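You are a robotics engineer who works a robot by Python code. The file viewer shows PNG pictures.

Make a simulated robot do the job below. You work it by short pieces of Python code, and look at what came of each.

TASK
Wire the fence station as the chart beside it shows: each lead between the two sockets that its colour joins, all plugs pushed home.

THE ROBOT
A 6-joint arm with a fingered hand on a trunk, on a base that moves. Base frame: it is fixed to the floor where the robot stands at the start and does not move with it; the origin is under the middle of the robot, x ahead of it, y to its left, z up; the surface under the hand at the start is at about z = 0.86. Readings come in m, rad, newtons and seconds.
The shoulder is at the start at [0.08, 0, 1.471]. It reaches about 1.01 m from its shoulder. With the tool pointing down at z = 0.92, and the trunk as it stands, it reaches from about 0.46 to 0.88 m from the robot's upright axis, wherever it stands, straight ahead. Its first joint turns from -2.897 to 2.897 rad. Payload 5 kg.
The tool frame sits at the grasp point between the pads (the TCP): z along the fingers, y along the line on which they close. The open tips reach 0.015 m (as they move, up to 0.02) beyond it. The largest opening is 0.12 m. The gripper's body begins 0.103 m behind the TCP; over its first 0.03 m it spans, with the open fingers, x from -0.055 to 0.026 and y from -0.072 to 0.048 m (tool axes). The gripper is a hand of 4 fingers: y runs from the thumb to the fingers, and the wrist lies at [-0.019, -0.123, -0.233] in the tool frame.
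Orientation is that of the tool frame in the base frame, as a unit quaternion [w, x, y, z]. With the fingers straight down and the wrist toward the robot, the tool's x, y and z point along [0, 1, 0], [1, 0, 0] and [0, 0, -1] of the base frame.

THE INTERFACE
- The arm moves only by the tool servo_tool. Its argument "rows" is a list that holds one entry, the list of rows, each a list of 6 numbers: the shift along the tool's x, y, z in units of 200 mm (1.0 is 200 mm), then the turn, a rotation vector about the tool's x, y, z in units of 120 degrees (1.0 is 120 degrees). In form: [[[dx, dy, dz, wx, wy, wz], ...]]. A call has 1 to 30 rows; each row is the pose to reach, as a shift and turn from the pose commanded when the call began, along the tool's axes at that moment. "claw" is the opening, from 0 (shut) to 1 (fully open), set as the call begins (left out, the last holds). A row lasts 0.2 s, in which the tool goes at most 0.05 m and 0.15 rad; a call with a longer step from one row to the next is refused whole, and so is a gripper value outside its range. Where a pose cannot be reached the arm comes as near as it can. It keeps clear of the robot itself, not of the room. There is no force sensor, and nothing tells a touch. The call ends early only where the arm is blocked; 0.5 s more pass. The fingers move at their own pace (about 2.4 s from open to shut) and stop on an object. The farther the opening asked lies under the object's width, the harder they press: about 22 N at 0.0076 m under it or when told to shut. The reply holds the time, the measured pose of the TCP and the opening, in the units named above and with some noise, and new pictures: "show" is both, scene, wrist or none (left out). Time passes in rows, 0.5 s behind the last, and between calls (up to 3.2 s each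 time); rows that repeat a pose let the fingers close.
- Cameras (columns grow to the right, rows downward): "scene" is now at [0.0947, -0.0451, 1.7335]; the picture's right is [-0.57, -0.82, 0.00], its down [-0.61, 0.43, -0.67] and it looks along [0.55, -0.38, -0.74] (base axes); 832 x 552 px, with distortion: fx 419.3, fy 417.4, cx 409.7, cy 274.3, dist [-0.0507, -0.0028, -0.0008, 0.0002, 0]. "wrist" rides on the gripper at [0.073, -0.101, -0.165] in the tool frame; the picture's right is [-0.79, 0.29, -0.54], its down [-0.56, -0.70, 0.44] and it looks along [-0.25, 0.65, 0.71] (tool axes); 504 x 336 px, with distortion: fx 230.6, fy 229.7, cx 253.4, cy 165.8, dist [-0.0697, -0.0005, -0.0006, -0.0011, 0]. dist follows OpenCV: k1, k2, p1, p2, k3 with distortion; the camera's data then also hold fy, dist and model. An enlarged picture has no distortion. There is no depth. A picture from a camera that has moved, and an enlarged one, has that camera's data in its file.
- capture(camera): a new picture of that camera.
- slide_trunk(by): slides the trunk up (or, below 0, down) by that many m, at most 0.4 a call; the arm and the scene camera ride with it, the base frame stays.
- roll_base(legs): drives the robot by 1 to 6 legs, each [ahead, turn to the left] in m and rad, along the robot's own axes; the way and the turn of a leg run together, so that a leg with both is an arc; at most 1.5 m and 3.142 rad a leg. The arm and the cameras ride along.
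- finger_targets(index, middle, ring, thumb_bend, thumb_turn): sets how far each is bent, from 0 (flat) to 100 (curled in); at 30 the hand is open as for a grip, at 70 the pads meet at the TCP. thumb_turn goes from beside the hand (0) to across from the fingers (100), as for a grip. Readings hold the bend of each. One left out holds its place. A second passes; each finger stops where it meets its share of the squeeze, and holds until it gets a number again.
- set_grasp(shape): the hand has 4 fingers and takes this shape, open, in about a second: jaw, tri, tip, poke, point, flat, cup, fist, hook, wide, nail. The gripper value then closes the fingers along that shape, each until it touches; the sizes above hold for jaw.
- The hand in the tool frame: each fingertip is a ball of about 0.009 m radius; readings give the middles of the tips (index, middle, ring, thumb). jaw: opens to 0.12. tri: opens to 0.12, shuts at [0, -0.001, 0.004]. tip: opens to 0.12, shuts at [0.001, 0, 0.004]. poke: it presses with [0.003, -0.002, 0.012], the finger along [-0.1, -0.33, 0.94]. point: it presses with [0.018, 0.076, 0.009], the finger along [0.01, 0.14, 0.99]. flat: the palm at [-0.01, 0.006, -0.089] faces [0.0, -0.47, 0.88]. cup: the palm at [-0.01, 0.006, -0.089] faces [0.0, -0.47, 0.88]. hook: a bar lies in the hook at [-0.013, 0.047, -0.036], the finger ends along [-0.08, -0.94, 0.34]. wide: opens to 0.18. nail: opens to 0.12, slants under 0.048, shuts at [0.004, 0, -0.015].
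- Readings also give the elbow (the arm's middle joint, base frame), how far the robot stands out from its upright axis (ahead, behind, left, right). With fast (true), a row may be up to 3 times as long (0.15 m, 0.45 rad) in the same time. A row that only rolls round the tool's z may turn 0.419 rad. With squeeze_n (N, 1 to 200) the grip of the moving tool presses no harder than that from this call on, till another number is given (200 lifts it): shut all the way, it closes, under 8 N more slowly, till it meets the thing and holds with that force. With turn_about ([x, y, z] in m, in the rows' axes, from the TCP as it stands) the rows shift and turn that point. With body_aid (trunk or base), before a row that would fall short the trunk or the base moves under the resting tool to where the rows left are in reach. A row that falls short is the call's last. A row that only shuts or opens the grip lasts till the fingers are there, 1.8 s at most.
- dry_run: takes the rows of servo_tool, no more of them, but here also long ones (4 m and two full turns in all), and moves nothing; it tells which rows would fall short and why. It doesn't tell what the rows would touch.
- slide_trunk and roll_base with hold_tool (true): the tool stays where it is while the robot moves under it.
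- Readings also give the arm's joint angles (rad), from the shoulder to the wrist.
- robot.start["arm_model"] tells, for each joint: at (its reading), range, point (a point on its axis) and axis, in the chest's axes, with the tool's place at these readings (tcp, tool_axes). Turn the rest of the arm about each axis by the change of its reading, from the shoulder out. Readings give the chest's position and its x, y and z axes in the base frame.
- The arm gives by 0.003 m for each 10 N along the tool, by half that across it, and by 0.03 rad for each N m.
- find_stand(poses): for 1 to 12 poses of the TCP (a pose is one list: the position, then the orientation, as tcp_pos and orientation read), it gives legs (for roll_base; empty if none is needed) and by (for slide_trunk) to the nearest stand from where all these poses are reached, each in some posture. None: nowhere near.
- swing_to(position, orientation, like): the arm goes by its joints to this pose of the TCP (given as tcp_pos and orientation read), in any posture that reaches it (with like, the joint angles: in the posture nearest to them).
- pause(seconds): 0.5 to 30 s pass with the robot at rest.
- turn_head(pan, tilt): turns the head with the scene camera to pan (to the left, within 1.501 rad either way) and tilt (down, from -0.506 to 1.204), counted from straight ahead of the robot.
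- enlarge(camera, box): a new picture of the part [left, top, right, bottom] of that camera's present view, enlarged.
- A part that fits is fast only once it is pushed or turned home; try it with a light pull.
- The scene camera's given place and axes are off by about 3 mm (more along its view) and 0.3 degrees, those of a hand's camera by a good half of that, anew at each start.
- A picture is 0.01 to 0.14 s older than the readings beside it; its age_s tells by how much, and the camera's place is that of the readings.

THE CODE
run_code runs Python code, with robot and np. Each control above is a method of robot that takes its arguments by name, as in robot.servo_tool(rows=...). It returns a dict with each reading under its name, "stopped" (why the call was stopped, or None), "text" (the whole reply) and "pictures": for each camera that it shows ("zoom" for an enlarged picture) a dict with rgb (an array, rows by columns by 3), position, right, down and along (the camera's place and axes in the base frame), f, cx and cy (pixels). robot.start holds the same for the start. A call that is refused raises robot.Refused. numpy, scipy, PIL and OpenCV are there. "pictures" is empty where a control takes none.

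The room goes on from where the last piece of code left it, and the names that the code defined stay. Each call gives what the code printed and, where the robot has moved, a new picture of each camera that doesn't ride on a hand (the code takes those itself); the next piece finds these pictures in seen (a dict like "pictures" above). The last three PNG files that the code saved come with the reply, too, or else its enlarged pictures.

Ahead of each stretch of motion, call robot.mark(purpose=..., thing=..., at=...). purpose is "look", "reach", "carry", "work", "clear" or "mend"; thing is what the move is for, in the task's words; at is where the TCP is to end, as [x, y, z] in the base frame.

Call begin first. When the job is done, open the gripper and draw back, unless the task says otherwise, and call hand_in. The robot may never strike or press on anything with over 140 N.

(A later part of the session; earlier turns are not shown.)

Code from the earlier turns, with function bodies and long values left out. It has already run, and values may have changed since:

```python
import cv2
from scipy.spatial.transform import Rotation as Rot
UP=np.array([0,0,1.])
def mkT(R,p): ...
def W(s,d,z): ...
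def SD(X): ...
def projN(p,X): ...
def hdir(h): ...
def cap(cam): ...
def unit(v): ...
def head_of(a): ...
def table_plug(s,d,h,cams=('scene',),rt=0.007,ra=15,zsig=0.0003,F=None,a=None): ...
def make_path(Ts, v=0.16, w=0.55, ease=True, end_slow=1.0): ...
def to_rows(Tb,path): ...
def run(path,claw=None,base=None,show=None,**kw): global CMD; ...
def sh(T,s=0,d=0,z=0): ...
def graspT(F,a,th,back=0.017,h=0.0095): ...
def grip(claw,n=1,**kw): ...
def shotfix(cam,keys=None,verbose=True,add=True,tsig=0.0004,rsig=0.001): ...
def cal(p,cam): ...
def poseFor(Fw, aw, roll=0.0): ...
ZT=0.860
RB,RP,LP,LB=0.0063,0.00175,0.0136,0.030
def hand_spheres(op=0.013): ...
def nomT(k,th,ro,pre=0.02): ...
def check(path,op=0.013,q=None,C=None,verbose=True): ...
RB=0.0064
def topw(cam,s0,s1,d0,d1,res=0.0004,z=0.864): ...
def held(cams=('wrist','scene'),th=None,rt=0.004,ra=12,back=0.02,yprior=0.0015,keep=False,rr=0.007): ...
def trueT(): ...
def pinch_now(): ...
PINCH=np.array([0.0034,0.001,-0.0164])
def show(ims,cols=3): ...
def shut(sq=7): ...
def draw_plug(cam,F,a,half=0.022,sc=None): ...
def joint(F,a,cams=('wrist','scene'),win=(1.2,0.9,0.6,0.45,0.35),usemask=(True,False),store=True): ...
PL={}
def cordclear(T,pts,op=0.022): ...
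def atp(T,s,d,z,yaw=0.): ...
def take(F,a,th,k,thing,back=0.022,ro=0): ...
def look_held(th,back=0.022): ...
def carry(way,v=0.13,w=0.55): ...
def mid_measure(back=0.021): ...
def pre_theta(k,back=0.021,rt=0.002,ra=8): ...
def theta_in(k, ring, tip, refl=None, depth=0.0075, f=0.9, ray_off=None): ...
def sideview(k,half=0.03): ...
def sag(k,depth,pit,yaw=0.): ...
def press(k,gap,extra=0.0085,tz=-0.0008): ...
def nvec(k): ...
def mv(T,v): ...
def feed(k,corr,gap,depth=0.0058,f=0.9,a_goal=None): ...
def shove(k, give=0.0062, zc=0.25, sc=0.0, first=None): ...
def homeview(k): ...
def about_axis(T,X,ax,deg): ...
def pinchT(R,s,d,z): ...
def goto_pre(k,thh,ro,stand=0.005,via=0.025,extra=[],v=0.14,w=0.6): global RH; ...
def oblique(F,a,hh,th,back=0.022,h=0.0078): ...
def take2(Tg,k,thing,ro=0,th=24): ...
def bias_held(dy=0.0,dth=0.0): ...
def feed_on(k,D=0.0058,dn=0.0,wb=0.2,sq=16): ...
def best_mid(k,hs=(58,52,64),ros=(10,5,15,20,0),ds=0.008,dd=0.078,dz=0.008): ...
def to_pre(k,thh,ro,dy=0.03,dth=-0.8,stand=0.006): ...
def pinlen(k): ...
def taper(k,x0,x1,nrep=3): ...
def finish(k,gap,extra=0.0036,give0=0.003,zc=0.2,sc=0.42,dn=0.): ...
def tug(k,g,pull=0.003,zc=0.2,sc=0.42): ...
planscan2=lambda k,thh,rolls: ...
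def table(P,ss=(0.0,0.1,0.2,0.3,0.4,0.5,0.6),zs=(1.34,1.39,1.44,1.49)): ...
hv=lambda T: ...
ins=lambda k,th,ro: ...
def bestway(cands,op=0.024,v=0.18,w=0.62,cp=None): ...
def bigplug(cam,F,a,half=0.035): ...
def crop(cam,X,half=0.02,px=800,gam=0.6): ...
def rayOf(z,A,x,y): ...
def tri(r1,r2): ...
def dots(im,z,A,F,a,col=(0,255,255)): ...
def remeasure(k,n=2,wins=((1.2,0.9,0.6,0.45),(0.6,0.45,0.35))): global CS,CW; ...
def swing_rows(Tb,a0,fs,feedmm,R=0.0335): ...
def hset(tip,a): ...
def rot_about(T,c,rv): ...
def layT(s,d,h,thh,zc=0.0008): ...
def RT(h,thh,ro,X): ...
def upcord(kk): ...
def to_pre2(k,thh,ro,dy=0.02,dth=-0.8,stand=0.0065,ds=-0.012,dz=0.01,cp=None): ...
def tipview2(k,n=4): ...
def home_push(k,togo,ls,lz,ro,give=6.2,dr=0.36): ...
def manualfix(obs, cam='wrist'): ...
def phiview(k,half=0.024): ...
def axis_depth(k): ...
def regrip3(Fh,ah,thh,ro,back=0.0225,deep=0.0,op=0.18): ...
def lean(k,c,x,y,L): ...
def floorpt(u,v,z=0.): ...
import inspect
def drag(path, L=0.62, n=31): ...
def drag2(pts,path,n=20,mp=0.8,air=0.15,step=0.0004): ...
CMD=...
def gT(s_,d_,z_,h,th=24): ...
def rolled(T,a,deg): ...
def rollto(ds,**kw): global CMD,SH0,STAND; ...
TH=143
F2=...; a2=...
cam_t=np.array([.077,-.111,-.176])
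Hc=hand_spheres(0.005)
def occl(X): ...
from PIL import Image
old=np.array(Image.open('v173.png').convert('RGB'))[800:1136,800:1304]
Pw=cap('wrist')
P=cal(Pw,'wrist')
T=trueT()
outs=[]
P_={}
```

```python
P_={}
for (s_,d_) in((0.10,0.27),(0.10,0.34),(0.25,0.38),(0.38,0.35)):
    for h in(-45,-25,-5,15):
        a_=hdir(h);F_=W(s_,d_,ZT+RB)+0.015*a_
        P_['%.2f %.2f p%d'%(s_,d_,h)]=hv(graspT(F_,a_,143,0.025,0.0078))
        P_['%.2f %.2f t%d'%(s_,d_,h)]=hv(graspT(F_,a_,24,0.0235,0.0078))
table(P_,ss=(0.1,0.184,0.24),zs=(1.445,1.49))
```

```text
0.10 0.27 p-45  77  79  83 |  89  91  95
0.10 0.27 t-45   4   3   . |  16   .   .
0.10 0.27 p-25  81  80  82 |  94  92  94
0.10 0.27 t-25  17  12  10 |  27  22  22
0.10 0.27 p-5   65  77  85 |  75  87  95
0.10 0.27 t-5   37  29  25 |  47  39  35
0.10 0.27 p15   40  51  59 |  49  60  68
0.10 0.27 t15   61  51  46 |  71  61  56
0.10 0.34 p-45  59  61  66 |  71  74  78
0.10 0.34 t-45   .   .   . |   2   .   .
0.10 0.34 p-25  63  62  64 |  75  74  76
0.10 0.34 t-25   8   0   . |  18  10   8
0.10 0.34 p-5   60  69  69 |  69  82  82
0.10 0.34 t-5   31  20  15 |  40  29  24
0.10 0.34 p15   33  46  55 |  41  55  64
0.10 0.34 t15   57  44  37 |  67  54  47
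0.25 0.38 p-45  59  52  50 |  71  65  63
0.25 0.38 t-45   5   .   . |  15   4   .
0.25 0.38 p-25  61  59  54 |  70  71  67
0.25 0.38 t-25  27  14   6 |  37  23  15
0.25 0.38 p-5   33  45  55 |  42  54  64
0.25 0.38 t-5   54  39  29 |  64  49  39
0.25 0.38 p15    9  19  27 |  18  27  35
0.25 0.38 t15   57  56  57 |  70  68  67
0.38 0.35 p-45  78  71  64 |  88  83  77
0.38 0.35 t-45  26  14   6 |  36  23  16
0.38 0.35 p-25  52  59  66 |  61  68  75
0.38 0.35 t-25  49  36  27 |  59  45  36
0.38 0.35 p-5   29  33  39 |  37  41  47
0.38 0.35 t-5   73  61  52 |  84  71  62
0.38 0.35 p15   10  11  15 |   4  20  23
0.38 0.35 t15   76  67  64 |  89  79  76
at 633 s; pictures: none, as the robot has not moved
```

```python
Tg=rolled(graspT(F2,a2,TH,0.023,0.0078),a2,2.0)
T=trueT();path=make_path([T,Tg],v=0.09,end_slow=1.3);ok,q=check(path,0.024)
run(path,base=T);shut(7);print('tips',pinch_now()[2])
T=trueT();c0=T[:3,:3]@PINCH+T[:3,3];print(SD(c0))
def turned(T,deg,X): R=Rot.from_rotvec(UP*np.radians(deg)).as_matrix()@T[:3,:3];return mkT(R,X-R@PINCH)
z0=SD(c0)[2];h0=head_of(a2)
way=[turned(T,8,W(0.325,0.377,z0+0.010)),turned(T,55,W(0.352,0.382,z0+0.012)),turned(T,-15-h0-6,W(0.374,0.362,z0+0.008)),turned(T,-15-h0,W(0.376,0.357,z0+0.0005))]
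path=make_path([T]+way,v=0.1,w=0.65);ok,q=check(path,0.008)
if ok and 0.024<pinch_now()[2]<0.0305:
    robot.mark(purpose='carry',thing='yellow lead',at=way[-1][:3,3].tolist());run(path,base=T,claw=0,squeeze_n=9)
    print(pinch_now()[2]);c1=crop('wrist',trueT()[:3,3],0.05,px=700,gam=0.8);c2=crop('scene',W(0.36,0.34,0.87),0.09,px=700,gam=0.8);show([c1[0],c2[0]],2)
```

```text
rows 4 ik err 0.0001 margin 0.50 elbow 1.64 step 0.04 forearm 0.120 q [-1.63  0.06  1.64 -0.86 -1.42  0.4 ] {'table': (0.0023, 11, 3), 'board': (0.3022, 3, 3), 'box': (0.2571, 4, 0), 'plug': (0.2184, 4, 0)}
t 634.5 stop None tcp [0.331  0.3802 0.8601] open 0.0239 q [-1.63, 0.075, 0.0, 1.641, -0.867, -1.433, 0.403]
  off cmd (s,d,z mm) [-0.2 -1.6  3.4] rot mrad [ 3.7 -0.1  7. ] tips [0.0039, 0.0208, -0.0147] [0.0006, -0.0212, -0.0167] bend [72.0, 93.0, 95.0, 48.0, 100.0]
t 635.6 stop None tcp [0.3315 0.3789 0.8601] open 0.0107 q [-1.63, 0.075, 0.0, 1.644, -0.866, -1.429, 0.407]
  tips [0.0053, 0.0137, -0.015] [0.0016, -0.0148, -0.0166] bend [74.0, 93.0, 95.0, 48.0, 100.0]
tips 0.02878367592924851
[0.3192 0.3724 0.8721]
rows 18 ik err 0.0001 margin 0.51 elbow 1.54 step 0.26 forearm 0.126 q [-0.85  0.16  1.54  0.89 -1.5  -2.21] {'table': (0.0071, 11, 17), 'board': (0.3025, 4, 0), 'box': (0.2575, 4, 0), 'plug': (0.2212, 4, 0)}
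t 639.8 stop None tcp [0.3807 0.3472 0.8602] open 0.0086 q [-0.848, 0.166, 0.0, 1.532, 0.885, -1.508, -2.211]
  off cmd (s,d,z mm) [ 0.8  2.1 -1.3] rot mrad [-4.9  7.9 -9.7] tips [0.006, 0.0112, -0.0146] [0.0019, -0.0142, -0.017] bend [74.0, 100.0, 100.0, 48.0, 100.0]
0.025840472131909663
at 640 s; pictures: scene, v209.png
```

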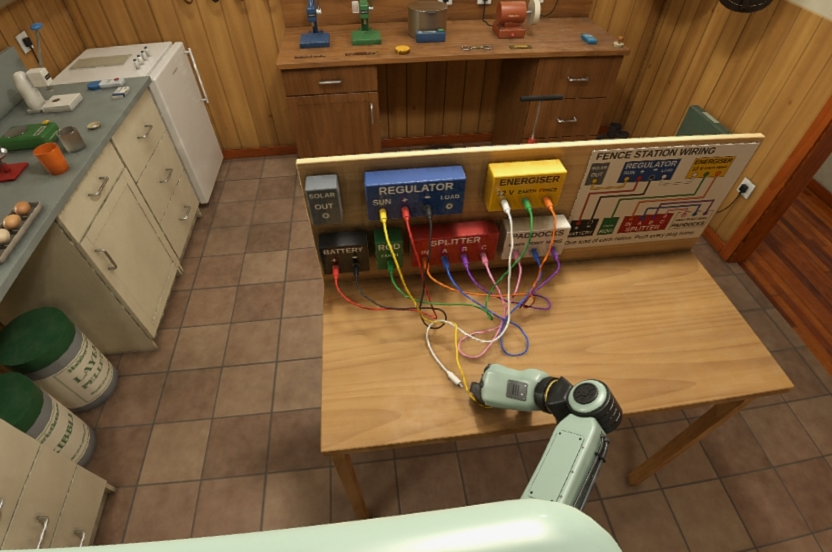

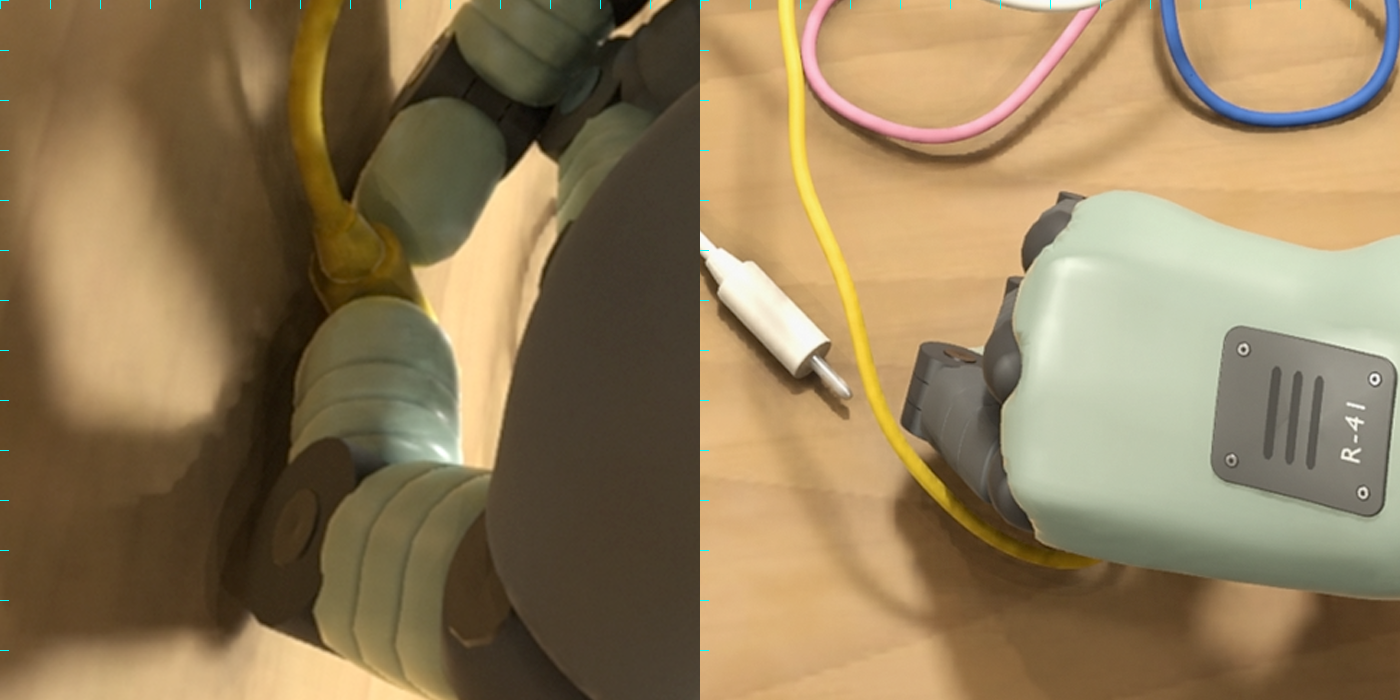

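```python
grip(0.2);r=run([sh(CMD,z=0.006),sh(CMD,z=0.018),sh(CMD,z=0.034)],base=CMD)
shotfix('scene',add=False,verbose=False)
show([topw('wrist',0.28,0.48,0.27,0.45,res=0.00025),topw('scene',0.15,0.55,0.09,0.45,res=0.0005)],2)
```

```text
t 641.3 stop None tcp [0.3815 0.3459 0.8597] open 0.03 q [-0.85, 0.168, 0.0, 1.529, 0.883, -1.506, -2.211]
  tips [0.0034, 0.0242, -0.0151] [0.0022, -0.0235, -0.0173] bend [71.0, 93.0, 95.0, 48.0, 100.0]
t 642.4 stop None tcp [0.3804 0.346  0.8904] open 0.0241 q [-0.853, 0.171, 0.0, 1.614, 0.878, -1.559, -2.136]
  off cmd (s,d,z mm) [ 0.6  1.  -5.1] rot mrad [-0.9 11.4 -6.9] tips [0.0042, 0.0213, -0.014] [0.002, -0.022, -0.0155] bend [72.0, 93.0, 95.0, 48.0, 100.0]
at 642 s; pictures: scene, v210.png
```

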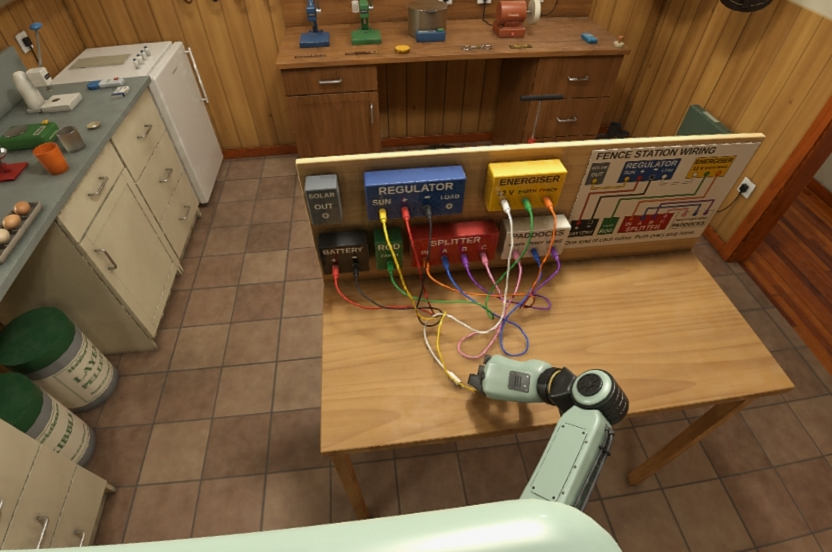

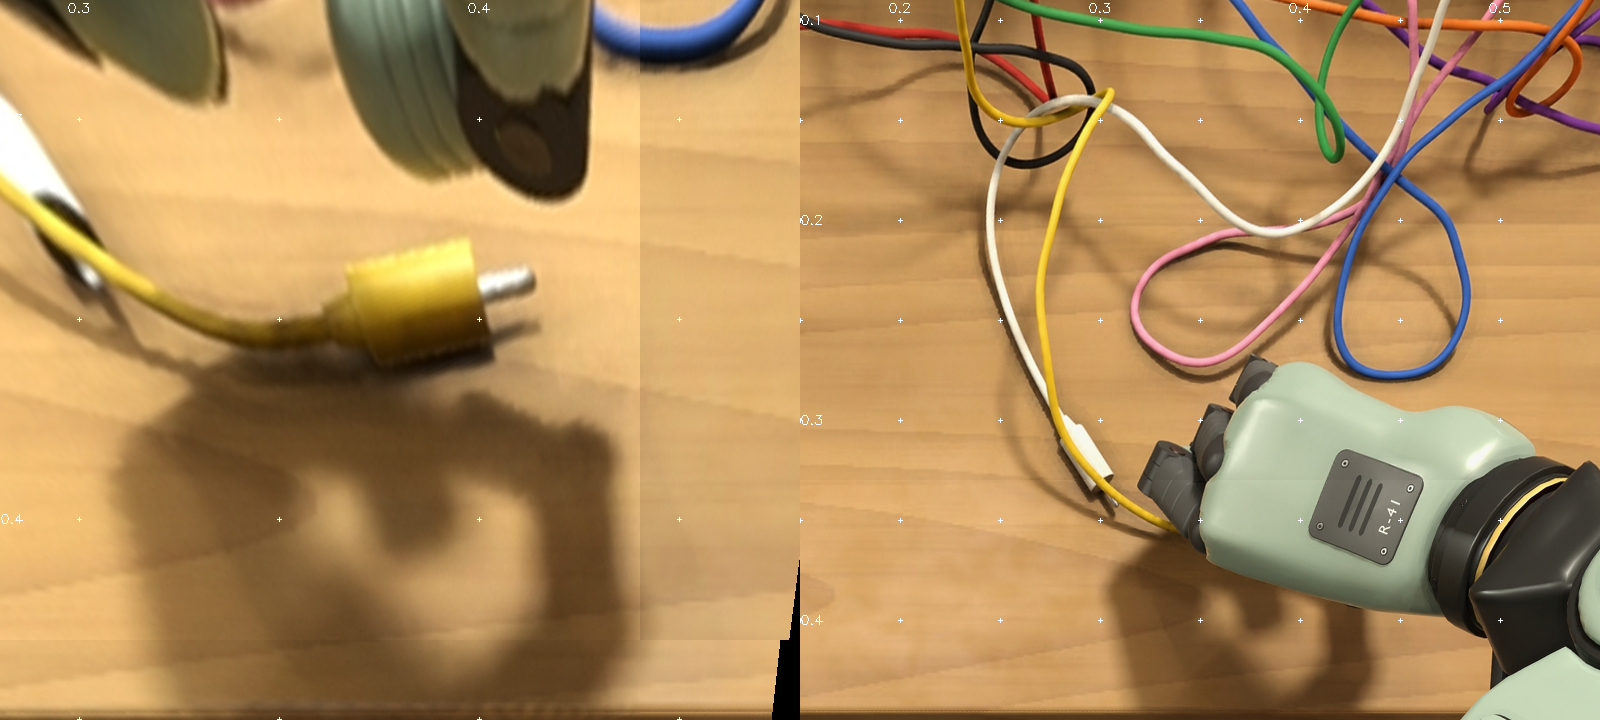

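```python
F,a,ims=table_plug(0.384,0.352,-75,cams=('wrist',),rt=0.008,ra=15);PL['Y2']=(F,a);show(ims,1)
table({'Y2 %d'%h:hv(oblique(F,a,h,24,0.0235)) for h in(-50,-55,-60,-65,-70)}|{'OUT':ins('OUT',21,0),'OUT-8':ins('OUT',21,-8)},ss=(-0.04,0.0,0.04,0.08,0.12,0.184),zs=(1.445,))
```

```text
plug mid [0.3867 0.3501 0.8664] head -76.1 pitch -0.0 score 23.7 ['28:0.01 15:0.05 2:0.17 5:-0.11 4:-0.02 3:0.14']
Y2 -50          45  38  31  25  19  10
Y2 -55          40  33  27  21  15   6
Y2 -60          37  29  23  17  11   2
Y2 -65          33  26  19  13   7   .
Y2 -70          30  23  16  10   4   .
OUT             29  26  24  22  21  20
OUT-8           33  30  27  25  23  22
at 642 s; pictures: v211.png
```

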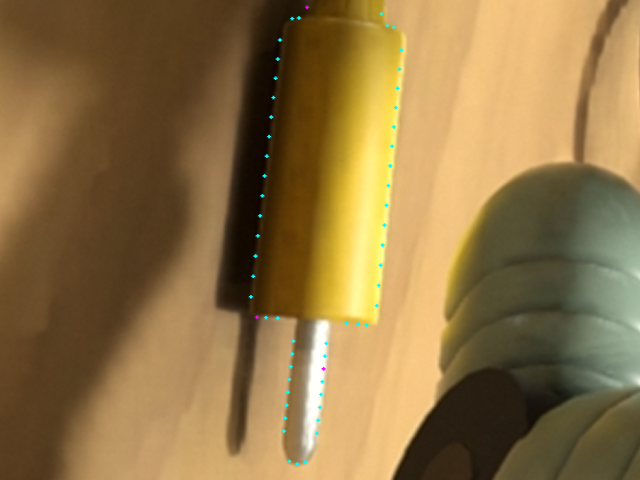

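```python
DS=-0.145;Th=sh(oblique(F,a,-65,24,0.0235),z=0.04);Tt=sh(Th,s=-DS);T=trueT()
way=[T,gT(0.42,0.35,0.93,110,th=4),gT(0.47,0.35,0.935,20,th=18),Tt]
path=make_path(way,v=0.18,w=0.7);ok,q=check(path,0.024)
cpw=[W(.433,.13,1.08),W(.44,.17,1.0),W(.42,.22,.93),W(.38,.24,.905),W(.33,.21,.92),W(.29,.18,.94),W(.27,.27,.92),W(.29,.32,.895)]
print([float(round(cordclear(T_,cpw),3)) for T_ in path[::3]],[float(round(cordclear(sh(Tt,s=x),cpw),3)) for x in np.linspace(0,DS,5)])
print(robot.dry_run(rows=[to_rows(T,path[:30])])['text'][:120])
```

```text
rows 34 ik err 0.0001 margin 0.18 elbow 1.11 step 0.17 forearm 0.160 q [-1.24  0.53  1.11 -0.74 -1.83  2.39] {'table': (0.0353, 11, 0), 'board': (0.2217, 17, 33), 'box': (0.1777, 17, 33), 'plug': (0.1467, 17, 33)}
[0.047, 0.055, 0.075, 0.07, 0.073, 0.092, 0.115, 0.127, 0.115, 0.103, 0.098, 0.097] [0.097, 0.082, 0.07, 0.057, 0.054]
every row is in reach
fingertips at the last pose, as now bent (base frame): [[0.447, -0.483, 0.916], [0.454, -0.445, 0.
at 642 s; pictures: scene
```

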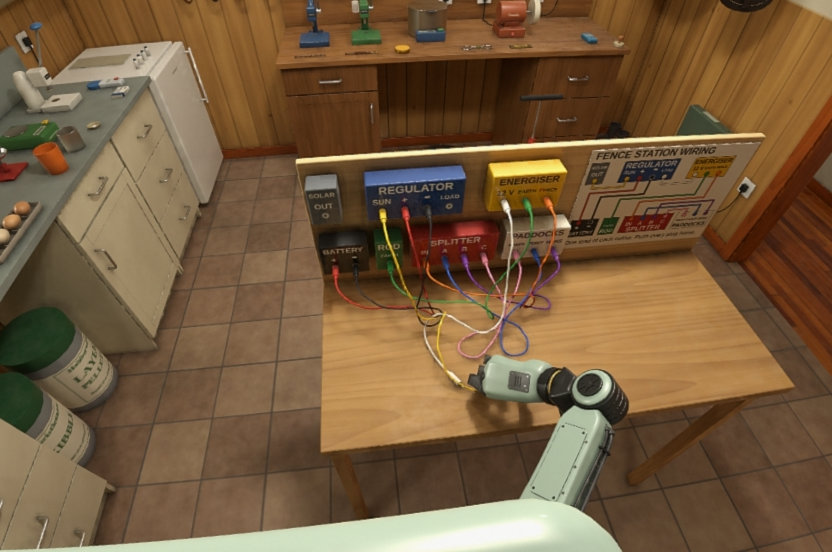

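```python
way=[T,gT(0.42,0.35,0.93,110,th=4),gT(0.50,0.35,0.94,0,th=20)]
path=make_path(way,v=0.18,w=0.7);ok,q=check(path,0.024)
robot.mark(purpose='reach',thing='yellow lead',at=Th[:3,3].tolist())
run(path,base=T);rollto(DS);shotfix('scene',add=False)
T=trueT();Th=sh(oblique(F,a,-65,24,0.0235),z=0.033);path=make_path([T,Th],v=0.16,w=0.68);ok,q=check(path,0.024)
if ok:
    run(path,base=T);shotfix('scene',add=False);shotfix('wrist',add=False,tsig=0.001)
    F2,a2,ims=table_plug(0,0,0,cams=('wrist',),rt=0.005,ra=8,F=F,a=a);show(ims+[cap('wrist')['rgb']],2)
```

```text
rows 26 ik err 0.0001 margin 0.37 elbow 1.58 step 0.17 forearm 0.160 q [-1.11  0.16  1.78 -0.44 -1.36  1.19] {'table': (0.0352, 11, 0), 'board': (0.2797, 9, 8), 'box': (0.2337, 9, 8), 'plug': (0.1957, 3, 11)}
t 647.9 stop None tcp [0.4974 0.3484 0.9242] open 0.024 q [-1.107, 0.155, 0.0, 1.791, -0.438, -1.363, 1.187]
  off cmd (s,d,z mm) [-1.6  0.8  0.8] rot mrad [-1.7  2.9 -1.1] tips [0.0042, 0.0213, -0.014] [0.002, -0.022, -0.0155] bend [72.0, 93.0, 95.0, 48.0, 100.0]
t 649.7 stop None tcp [0.349  0.3492 0.9254] open 0.024 q [-1.103, 0.155, 0.0, 1.792, -0.433, -1.365, 1.183]
[0.0337 0.8345 1.4442] None
 fix scene ['OUT', 'LOAD'] [ 0.14  0.02 -0.12  0.04 -0.05  0.14] rms 0.02
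rows 12 ik err 0.0001 margin 0.20 elbow 1.08 step 0.14 forearm 0.159 q [-1.23  0.53  1.08 -0.74 -1.81  2.4 ] {'table': (0.0358, 2, 11), 'board': (0.2217, 17, 11), 'box': (0.1763, 17, 11), 'plug': (0.1397, 17, 11)}
t 652.3 stop None tcp [0.3848 0.3496 0.8843] open 0.024 q [-1.225, 0.527, 0.0, 1.089, -0.738, -1.803, 2.396]
  off cmd (s,d,z mm) [ 3.6 -0.1 -0.1] rot mrad [ 4.3  4.5 -1.6] tips [0.0042, 0.0213, -0.014] [0.002, -0.022, -0.0155] bend [72.0, 93.0, 95.0, 48.0, 100.0]
 fix scene ['OUT', 'LOAD'] [ 0.16  0.1   0.11  0.08 -0.06  0.18] rms 0.03
 fix wrist [] [0. 0. 0. 0. 0. 0.] rms 0.00
plug mid [0.3883 0.3499 0.8663] head -76.8 pitch 0.1 score 18.0 ['16:-0.08 11:0.01 2:-0.14 6:-0.04 0:0.00 1:0.09']
at 652 s; pictures: scene, v212.png
```

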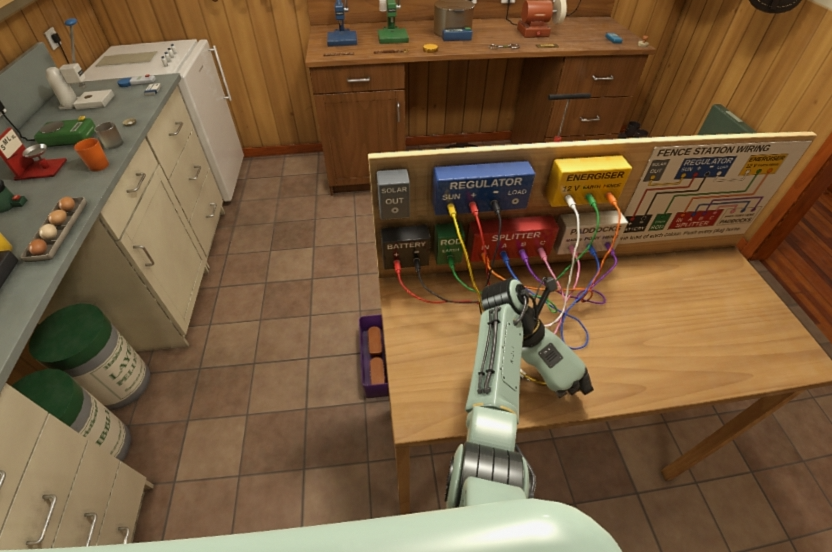

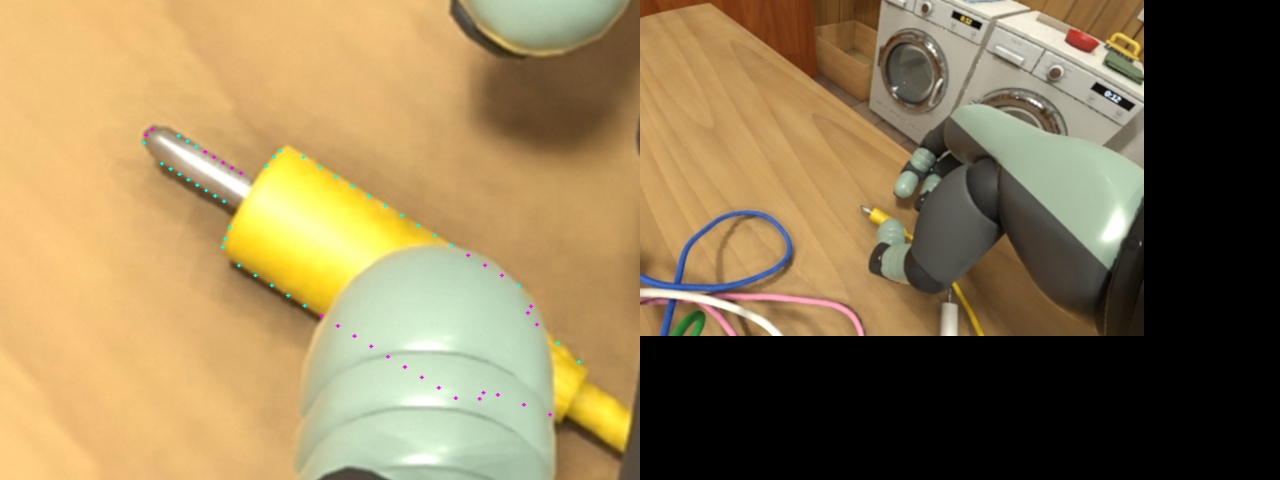

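```python
k='OUT';ro=-4
ok=take2(rolled(oblique(F2,a2,-67,25,back=0.0235,h=0.0076),hdir(-67),-2.0),k,'yellow lead',ro=ro)
if ok:
    F,a,ims2=held(('wrist',),th=24,back=0.0235);show(ims2,1)
    SCAM=cap('scene')['position'];cpr=upcord('SUN')
    Tm=best_mid(k,hs=(46,52,58,64),ds=0.0,dd=0.08,dz=0.012);print(cordclear(Tm,cpr,0.008))
```

```text
rows 4 ik err 0.0001 margin 0.21 elbow 0.89 step 0.07 forearm 0.120 q [-1.24  0.58  0.89 -0.75 -1.74  2.53] {'table': (0.0028, 11, 3), 'board': (0.2114, 17, 3), 'box': (0.1658, 17, 3), 'plug': (0.1379, 17, 0)}
t 653.5 stop None tcp [0.3839 0.3529 0.8542] open 0.0244 q [-1.236, 0.569, 0.0, 0.915, -0.742, -1.744, 2.51]
  off cmd (s,d,z mm) [0.5 3.  2.9] rot mrad [ 7.9 -5.  -0.5] tips [0.0042, 0.0213, -0.014] [0.003, -0.0218, -0.0165] bend [72.0, 93.0, 95.0, 48.0, 100.0]
 pinch height 10.8
t 655.4 stop None tcp [0.3845 0.3529 0.8544] open 0.0075 q [-1.236, 0.571, 0.0, 0.911, -0.744, -1.744, 2.51]
  tips [0.0045, 0.0098, -0.0151] [0.0037, -0.0163, -0.0185] bend [75.0, 99.0, 100.0, 48.0, 100.0]
 tips apart 26.3
t 656.3 stop None tcp [0.383  0.3537 0.8748] open 0.0059 q [-1.236, 0.552, 0.0, 1.005, -0.754, -1.803, 2.456]
  off cmd (s,d,z mm) [-0.4  3.8 -0.5] rot mrad [ 2.7 -8.3 -1.8] tips [0.0064, 0.0103, -0.0141] [0.0027, -0.0149, -0.0168] bend [75.0, 100.0, 100.0, 48.0, 100.0]
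Traceback (most recent call last):
  File "code361", line 4, in <module>
    F,a,ims2=held(('wrist',),th=24,back=0.0235);show(ims2,1)
             ~~~~^^^^^^^^^^^^^^^^^^^^^^^^^^^^^^
  File "code73", line 7, in held
    for V in Vs: V['mask']=thumbmask(V,T);V['vis']=V['mask'](None,None,None)
                           ~~~~~~~~~^^^^^
  File "code58", line 13, in thumbmask
    Sc,Sr=occl(T);c=V['p']['position']
          ~~~~^^^
  File "code352", line 3, in occl
    r=X-cam_t;L=np.linalg.norm(r);r/=L;best=(9,None)
      ~^~~~~~
ValueError: operands could not be broadcast together with shapes (4,4) (3,)
at 656 s; pictures: scene, 5258_zoom.png
```

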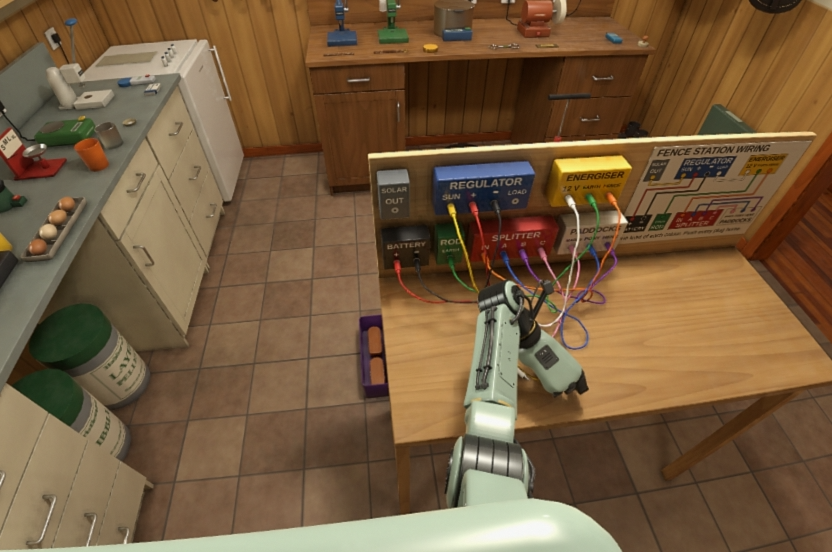

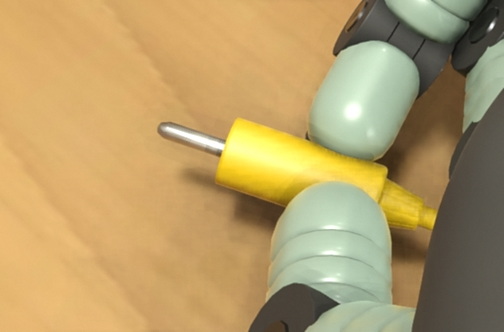

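```python
import linecache,ast,types,dis,re
cells={n:''.join(v[2]) for n,v in linecache.cache.items() if re.fullmatch(r'code\d+',n) and len(v)>2}
defs=[(int(n[4:]),node) for n,src in cells.items() for node in ast.parse(src).body if isinstance(node,ast.FunctionDef) and node.name=='occl']
defs.sort(key=lambda x:x[0]);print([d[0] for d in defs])
n0,node=[d for d in defs if d[0]<340][-1];src=ast.get_source_segment(cells['code%d'%n0],node);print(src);exec(src,globals())
recent=set()
for n,src in cells.items():
    if int(n[4:])>=318:
        for node in ast.walk(ast.parse(src)):
            if isinstance(node,ast.Name) and isinstance(node.ctx,ast.Store): recent.add(node.id)
            if isinstance(node,ast.FunctionDef): recent.add(node.name)
def gl(co):
    s_={i.argval for i in dis.get_instructions(co) if i.opname=='LOAD_GLOBAL'}
    for c_ in co.co_consts:
        if isinstance(c_,types.CodeType): s_|=gl(c_)
    return s_
for n,f in list(globals().items()):
    if isinstance(f,types.FunctionType) and re.fullmatch(r'code\d+',f.__code__.co_filename) and int(f.__code__.co_filename[4:])<318:
        x=(gl(f.__code__)&recent)-{'CMD','STAND','SH0','SCAM'}
        if x: print(n,x)
```

```text
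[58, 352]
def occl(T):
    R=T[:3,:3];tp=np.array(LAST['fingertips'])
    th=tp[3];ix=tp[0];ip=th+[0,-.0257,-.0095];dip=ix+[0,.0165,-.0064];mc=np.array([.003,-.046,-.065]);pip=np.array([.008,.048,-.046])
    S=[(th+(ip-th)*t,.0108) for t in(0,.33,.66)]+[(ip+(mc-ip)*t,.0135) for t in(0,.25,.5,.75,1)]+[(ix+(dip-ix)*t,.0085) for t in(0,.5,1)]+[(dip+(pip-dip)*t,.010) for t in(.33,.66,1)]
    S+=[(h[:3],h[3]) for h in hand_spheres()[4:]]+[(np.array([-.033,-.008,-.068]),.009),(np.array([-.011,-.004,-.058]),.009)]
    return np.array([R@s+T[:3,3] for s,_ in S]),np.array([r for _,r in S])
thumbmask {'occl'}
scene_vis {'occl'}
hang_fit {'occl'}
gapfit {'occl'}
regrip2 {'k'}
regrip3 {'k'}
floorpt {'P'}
at 656 s; pictures: none, as the robot has not moved
```

```python
F,a,ims2=held(('wrist',),th=24,back=0.0235);show(ims2,1)
SCAM=cap('scene')['position'];cpr=upcord('SUN')+[W(.2,.16,1.0),W(.24,.19,.94)]
Tm=best_mid(k,hs=(46,52,58,64),ds=0.0,dd=0.08,dz=0.012);print(cordclear(Tm,cpr,0.008))
way=[poseFor(W(0.33,0.36,0.95),hdir(-40),0),poseFor(W(0.18,0.29,1.07),hdir(12),0),Tm]
path=make_path([trueT()]+way,v=0.14,w=0.6);check(path,0.008);print([float(round(cordclear(T,cpr+cpw[:5],0.008),3)) for T in path])
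print(robot.dry_run(rows=[to_rows(trueT(),path[:30])])['text'][:100])
```

```text
held tip [36.2 -1.3  0.7] a [ 0.955 -0.106  0.277] theta 16.2 front 21.3 off axis [-1.7  1.7  6.5] a.y 0.063 tips 25.6 ['21:-0.03 15:-0.01 2:0.07 6:0.05 2:0.04 3:-0.05']
 mid [64.    10.     0.003 31.766  0.222]
0.05572083655513313
rows 22 ik err 0.0001 margin 0.04 elbow 1.04 step 0.17 forearm 0.150 q [-1.48  0.74  1.57 -0.02 -1.79  0.57] {'table': (0.0305, 11, 0), 'board': (0.0807, 3, 21), 'box': (0.039, 3, 21), 'plug': (0.0576, 3, 19)}
[0.068, 0.08, 0.102, 0.125, 0.143, 0.154, 0.158, 0.164, 0.171, 0.171, 0.169, 0.161, 0.154, 0.141, 0.12, 0.098, 0.078, 0.063, 0.057, 0.059, 0.056, 0.056]
every row is in reach
fingertips at the last pose, as now bent (base frame): [[0.774, -0.089, 1.144]
at 656 s; pictures: scene, v213.png
```

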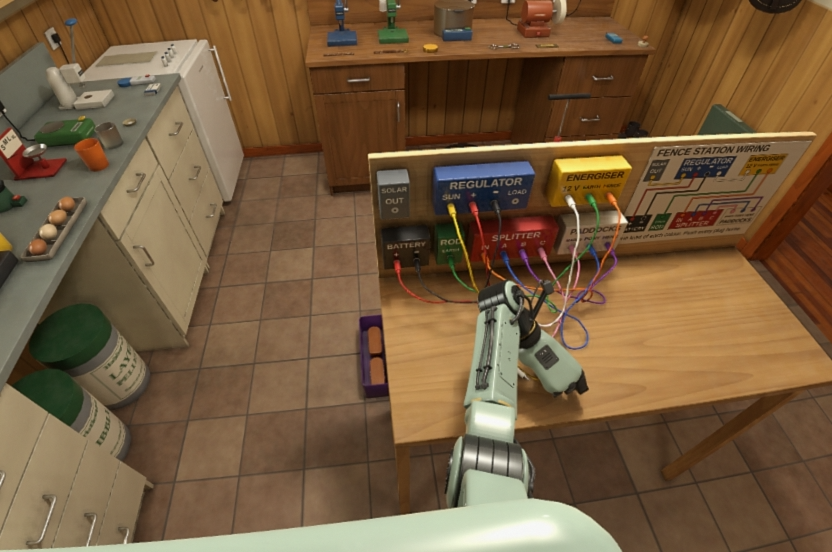

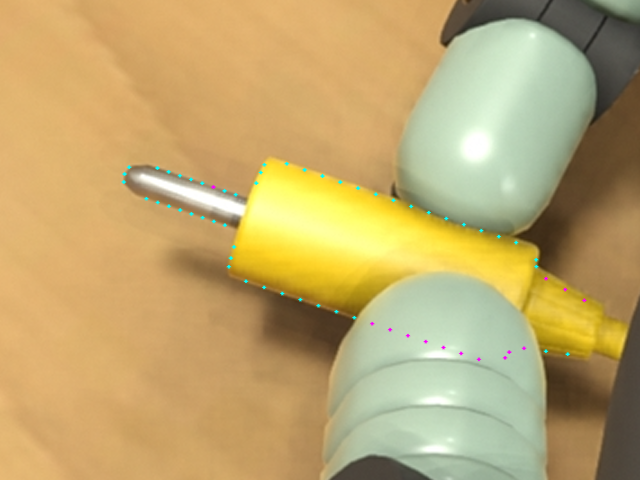

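```python
way=[gT(0.335,0.355,0.945,-32),gT(0.19,0.29,1.06,22,th=20),Tm]
robot.mark(purpose='carry',thing='yellow lead',at=nomT(k,24,ro)[:3,3].tolist())
carry(way,v=0.14,w=0.6);print(pinch_now()[2])
F,a=mid_measure(0.022)
show([topw('scene',-0.1,0.7,0.0,0.48,res=0.0006)],1)
```

```text
rows 24 ik err 0.0001 margin 0.21 elbow 1.02 step 0.14 forearm 0.147 q [-1.48  0.74  1.57 -0.02 -1.79  0.57] {'table': (0.0284, 11, 0), 'board': (0.0807, 3, 23), 'box': (0.039, 3, 23), 'plug': (0.054, 3, 20)}
t 661.6 stop None tcp [0.0646 0.1466 1.1306] open 0.0037 q [-1.482, 0.733, 0.0, 1.58, -0.035, -1.787, 0.562]
  off cmd (s,d,z mm) [-0.8  3.7 -2.9] rot mrad [ -3.6 -11.8   1.2] tips [0.0047, 0.0098, -0.0146] [0.0039, -0.0159, -0.0158] bend [75.0, 100.0, 100.0, 48.0, 100.0]
0.025740435116757446
 held tip [36.4 -1.5  1. ] a [ 0.967 -0.099  0.233] theta 13.6 front 21.4 off axis [-1.7  2.1  8. ] a.y -0.058 tips 25.7 ['12:-0.01 16:0.11 3:0.09 6:0.02 2:-0.02 3:-0.21']
 held tip [36.5 -0.8  2.3] a [ 0.948 -0.049  0.314] theta 18.3 front 22.5 off axis [-2.   1.1  6.2] ['13:-0.05 15:0.12 4:0.13 6:0.00 2:0.07 0:0.00', '1:0.01 8:0.03 0:0.00 5:0.08 2:0.14 0:0.00']
at 662 s; pictures: scene, v214.png, v215.png
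```

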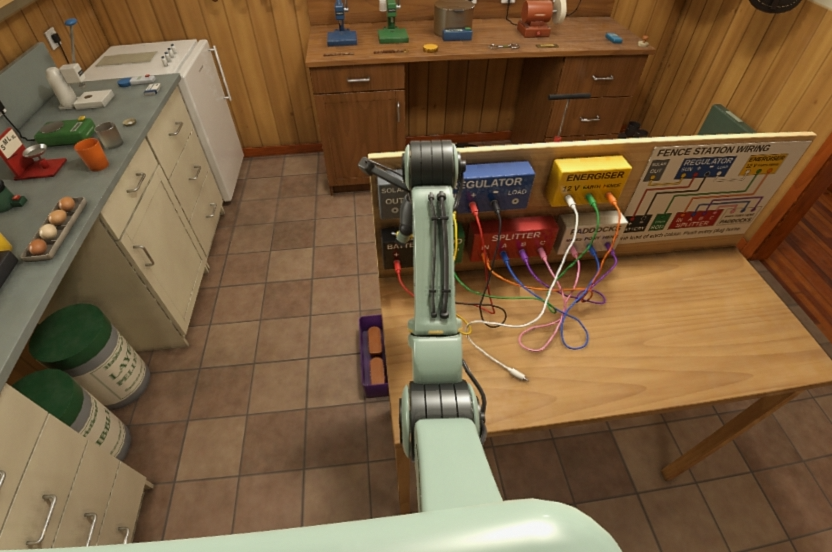

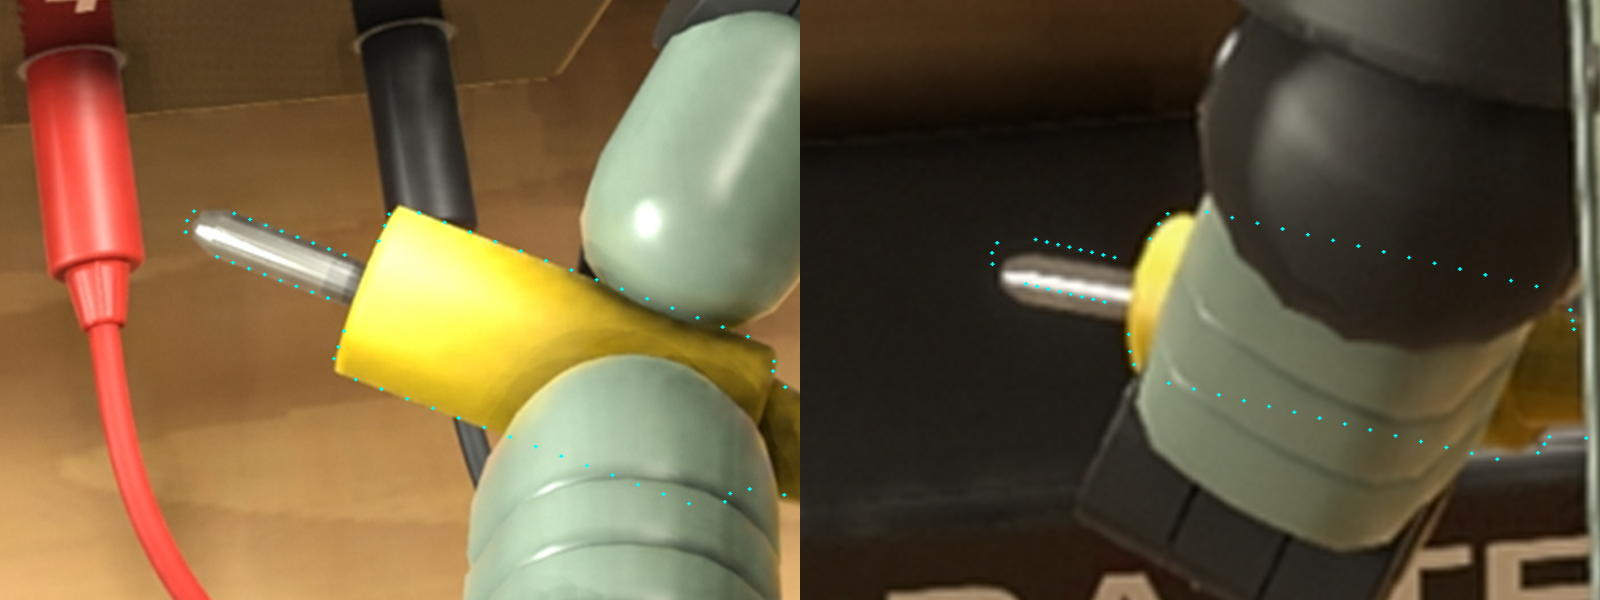

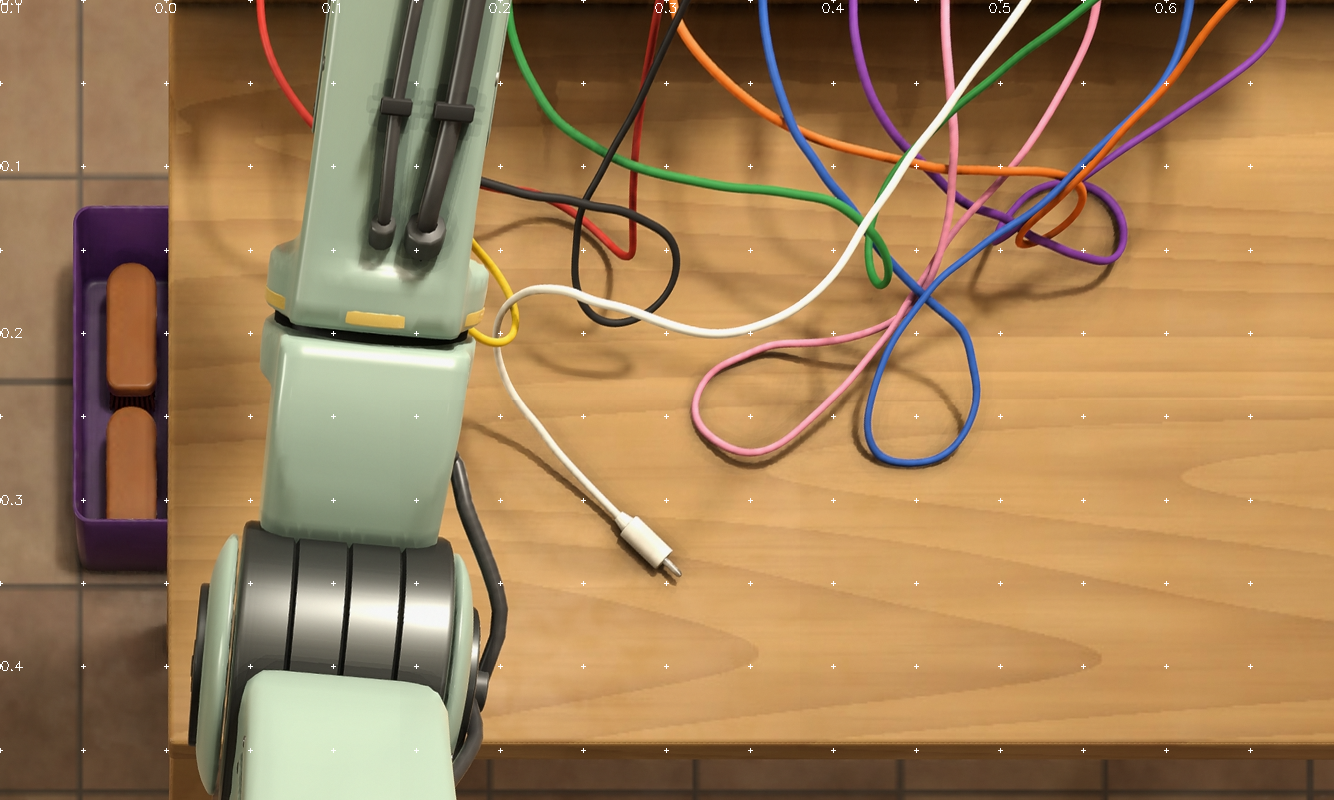

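```python
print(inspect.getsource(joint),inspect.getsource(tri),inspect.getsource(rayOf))
im1,V1,A1=draw_plug('wrist',F,a);im2,V2,A2=draw_plug('scene',F,a)
r1=rayOf(V1['p'],A1,193,229);r2=rayOf(V2['p'],A2,200,275)
Am=sum(np.eye(3)-np.outer(r,r) for _,r in(r1,r2));tipw=np.linalg.solve(Am,sum((np.eye(3)-np.outer(r,r))@c_ for c_,r in(r1,r2)))
T=trueT();print('tip tool',np.round(T[:3,:3].T@(tipw-T[:3,3])*1e3,1),'miss',[round(np.linalg.norm(np.cross(tipw-c_,r))*1e3,2) for c_,r in(r1,r2)])
rear=F-0.022*a;a3=unit(tipw-rear);F3=tipw-LP*a3
F,a,ims=joint(F3,a3,usemask=(True,False))
im1,V1,A1=draw_plug('wrist',F,a);im2,V2,A2=draw_plug('scene',F,a);show([im1,im2],2)
```

```text
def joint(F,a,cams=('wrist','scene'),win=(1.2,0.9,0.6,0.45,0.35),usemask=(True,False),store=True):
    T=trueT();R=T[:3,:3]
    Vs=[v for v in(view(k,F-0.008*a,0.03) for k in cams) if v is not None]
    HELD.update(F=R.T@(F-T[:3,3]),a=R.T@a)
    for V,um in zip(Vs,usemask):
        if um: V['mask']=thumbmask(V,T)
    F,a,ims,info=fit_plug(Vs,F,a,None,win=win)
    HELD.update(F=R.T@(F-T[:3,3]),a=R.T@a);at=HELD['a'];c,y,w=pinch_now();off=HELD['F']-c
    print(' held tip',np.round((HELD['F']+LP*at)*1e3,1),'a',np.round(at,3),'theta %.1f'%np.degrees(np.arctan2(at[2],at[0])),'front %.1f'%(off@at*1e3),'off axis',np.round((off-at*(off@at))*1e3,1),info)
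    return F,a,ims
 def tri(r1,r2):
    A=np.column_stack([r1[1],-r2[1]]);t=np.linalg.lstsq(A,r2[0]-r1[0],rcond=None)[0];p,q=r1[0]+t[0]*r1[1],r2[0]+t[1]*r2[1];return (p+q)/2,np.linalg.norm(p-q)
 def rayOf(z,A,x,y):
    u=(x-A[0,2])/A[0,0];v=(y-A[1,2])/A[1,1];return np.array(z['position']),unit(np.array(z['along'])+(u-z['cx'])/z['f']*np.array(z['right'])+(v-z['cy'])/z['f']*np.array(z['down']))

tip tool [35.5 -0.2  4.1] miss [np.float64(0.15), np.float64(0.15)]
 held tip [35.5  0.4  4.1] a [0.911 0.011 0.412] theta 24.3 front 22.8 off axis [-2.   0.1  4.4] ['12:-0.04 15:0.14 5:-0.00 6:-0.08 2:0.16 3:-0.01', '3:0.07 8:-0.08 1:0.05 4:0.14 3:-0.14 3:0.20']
at 662 s; pictures: v216.png
```

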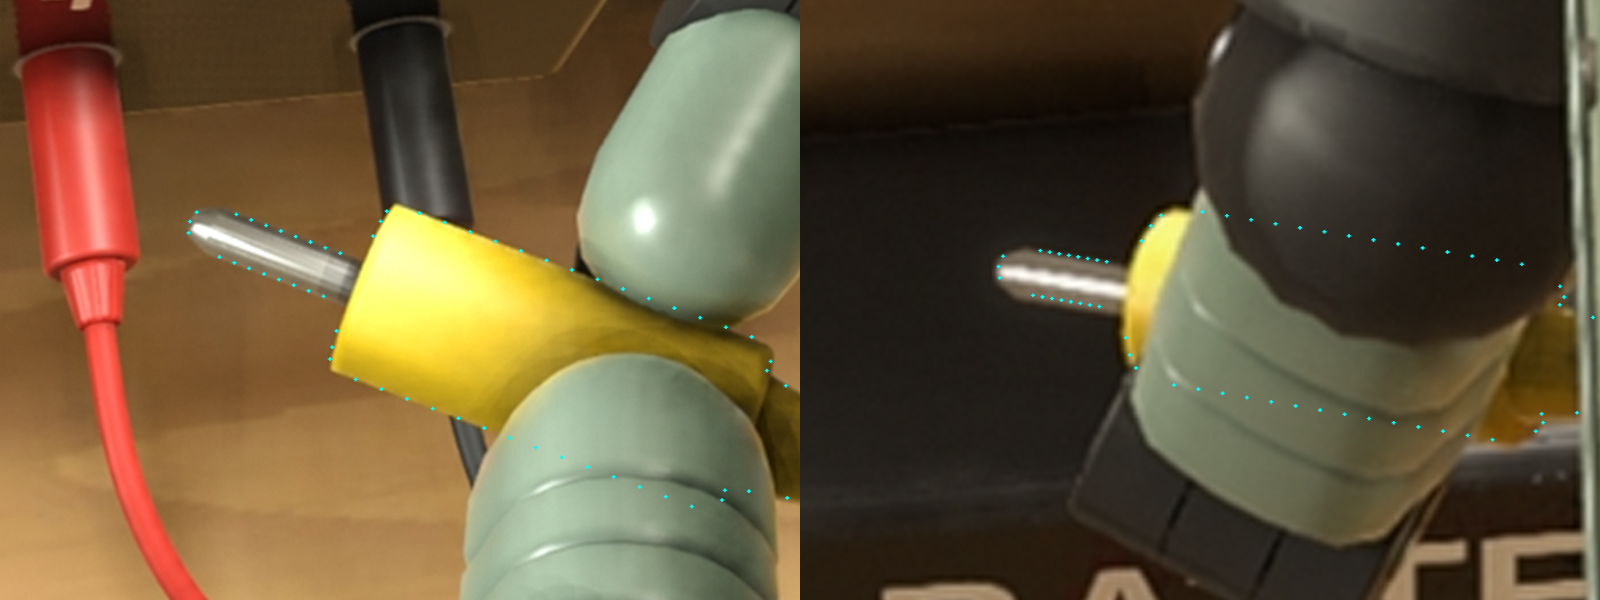

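```python
ro=-10
to_pre2(k,24,ro,dy=0.008,dth=-0.8,ds=-0.006,dz=0.01)
e=pre_theta(k,0.0228)
```

```text
rows 14 ik err 0.0001 margin 0.23 elbow 1.22 step 0.11 forearm 0.227 q [-1.79  0.8   1.22 -0.88 -1.68  1.62] {'table': (0.2654, 11, 11), 'board': (0.0801, 0, 13), 'box': (0.0341, 0, 13), 'plug': (0.0623, 7, 0)}
t 664.7 stop None tcp [0.0531 0.0889 1.1207] open 0.0036 q [-1.782, 0.81, 0.0, 1.204, -0.88, -1.677, 1.614]
  off cmd (s,d,z mm) [ 3.2 -1.7  1.3] rot mrad [ 3.6 -4.5  2.7] tips [0.0063, 0.0096, -0.0138] [0.0039, -0.0159, -0.0158] bend [75.0, 99.0, 100.0, 48.0, 100.0]
 fix wrist ['OUT'] [-0.03  0.17 -0.03  0.92  0.16  0.13] rms 0.01
 held tip [35.5 -1.   3.9] a [ 0.915 -0.021  0.404] theta 23.8 front 21.8 off axis [-2.  -0.1  4.4] a.y 0.096 tips 25.7 ['13:0.05 16:0.16 5:-0.02 6:-0.01 2:0.01 3:0.06']
 tip - socket (s,d,z) mm [-3.16  3.12  0.38] axis: right -2.3 up -0.4 deg
 tipview: 25 px/mm; graze 10.8 deg; n [0.77 0.64] ray [ 0.63 -0.75]
at 665 s; pictures: scene, v217.png
```

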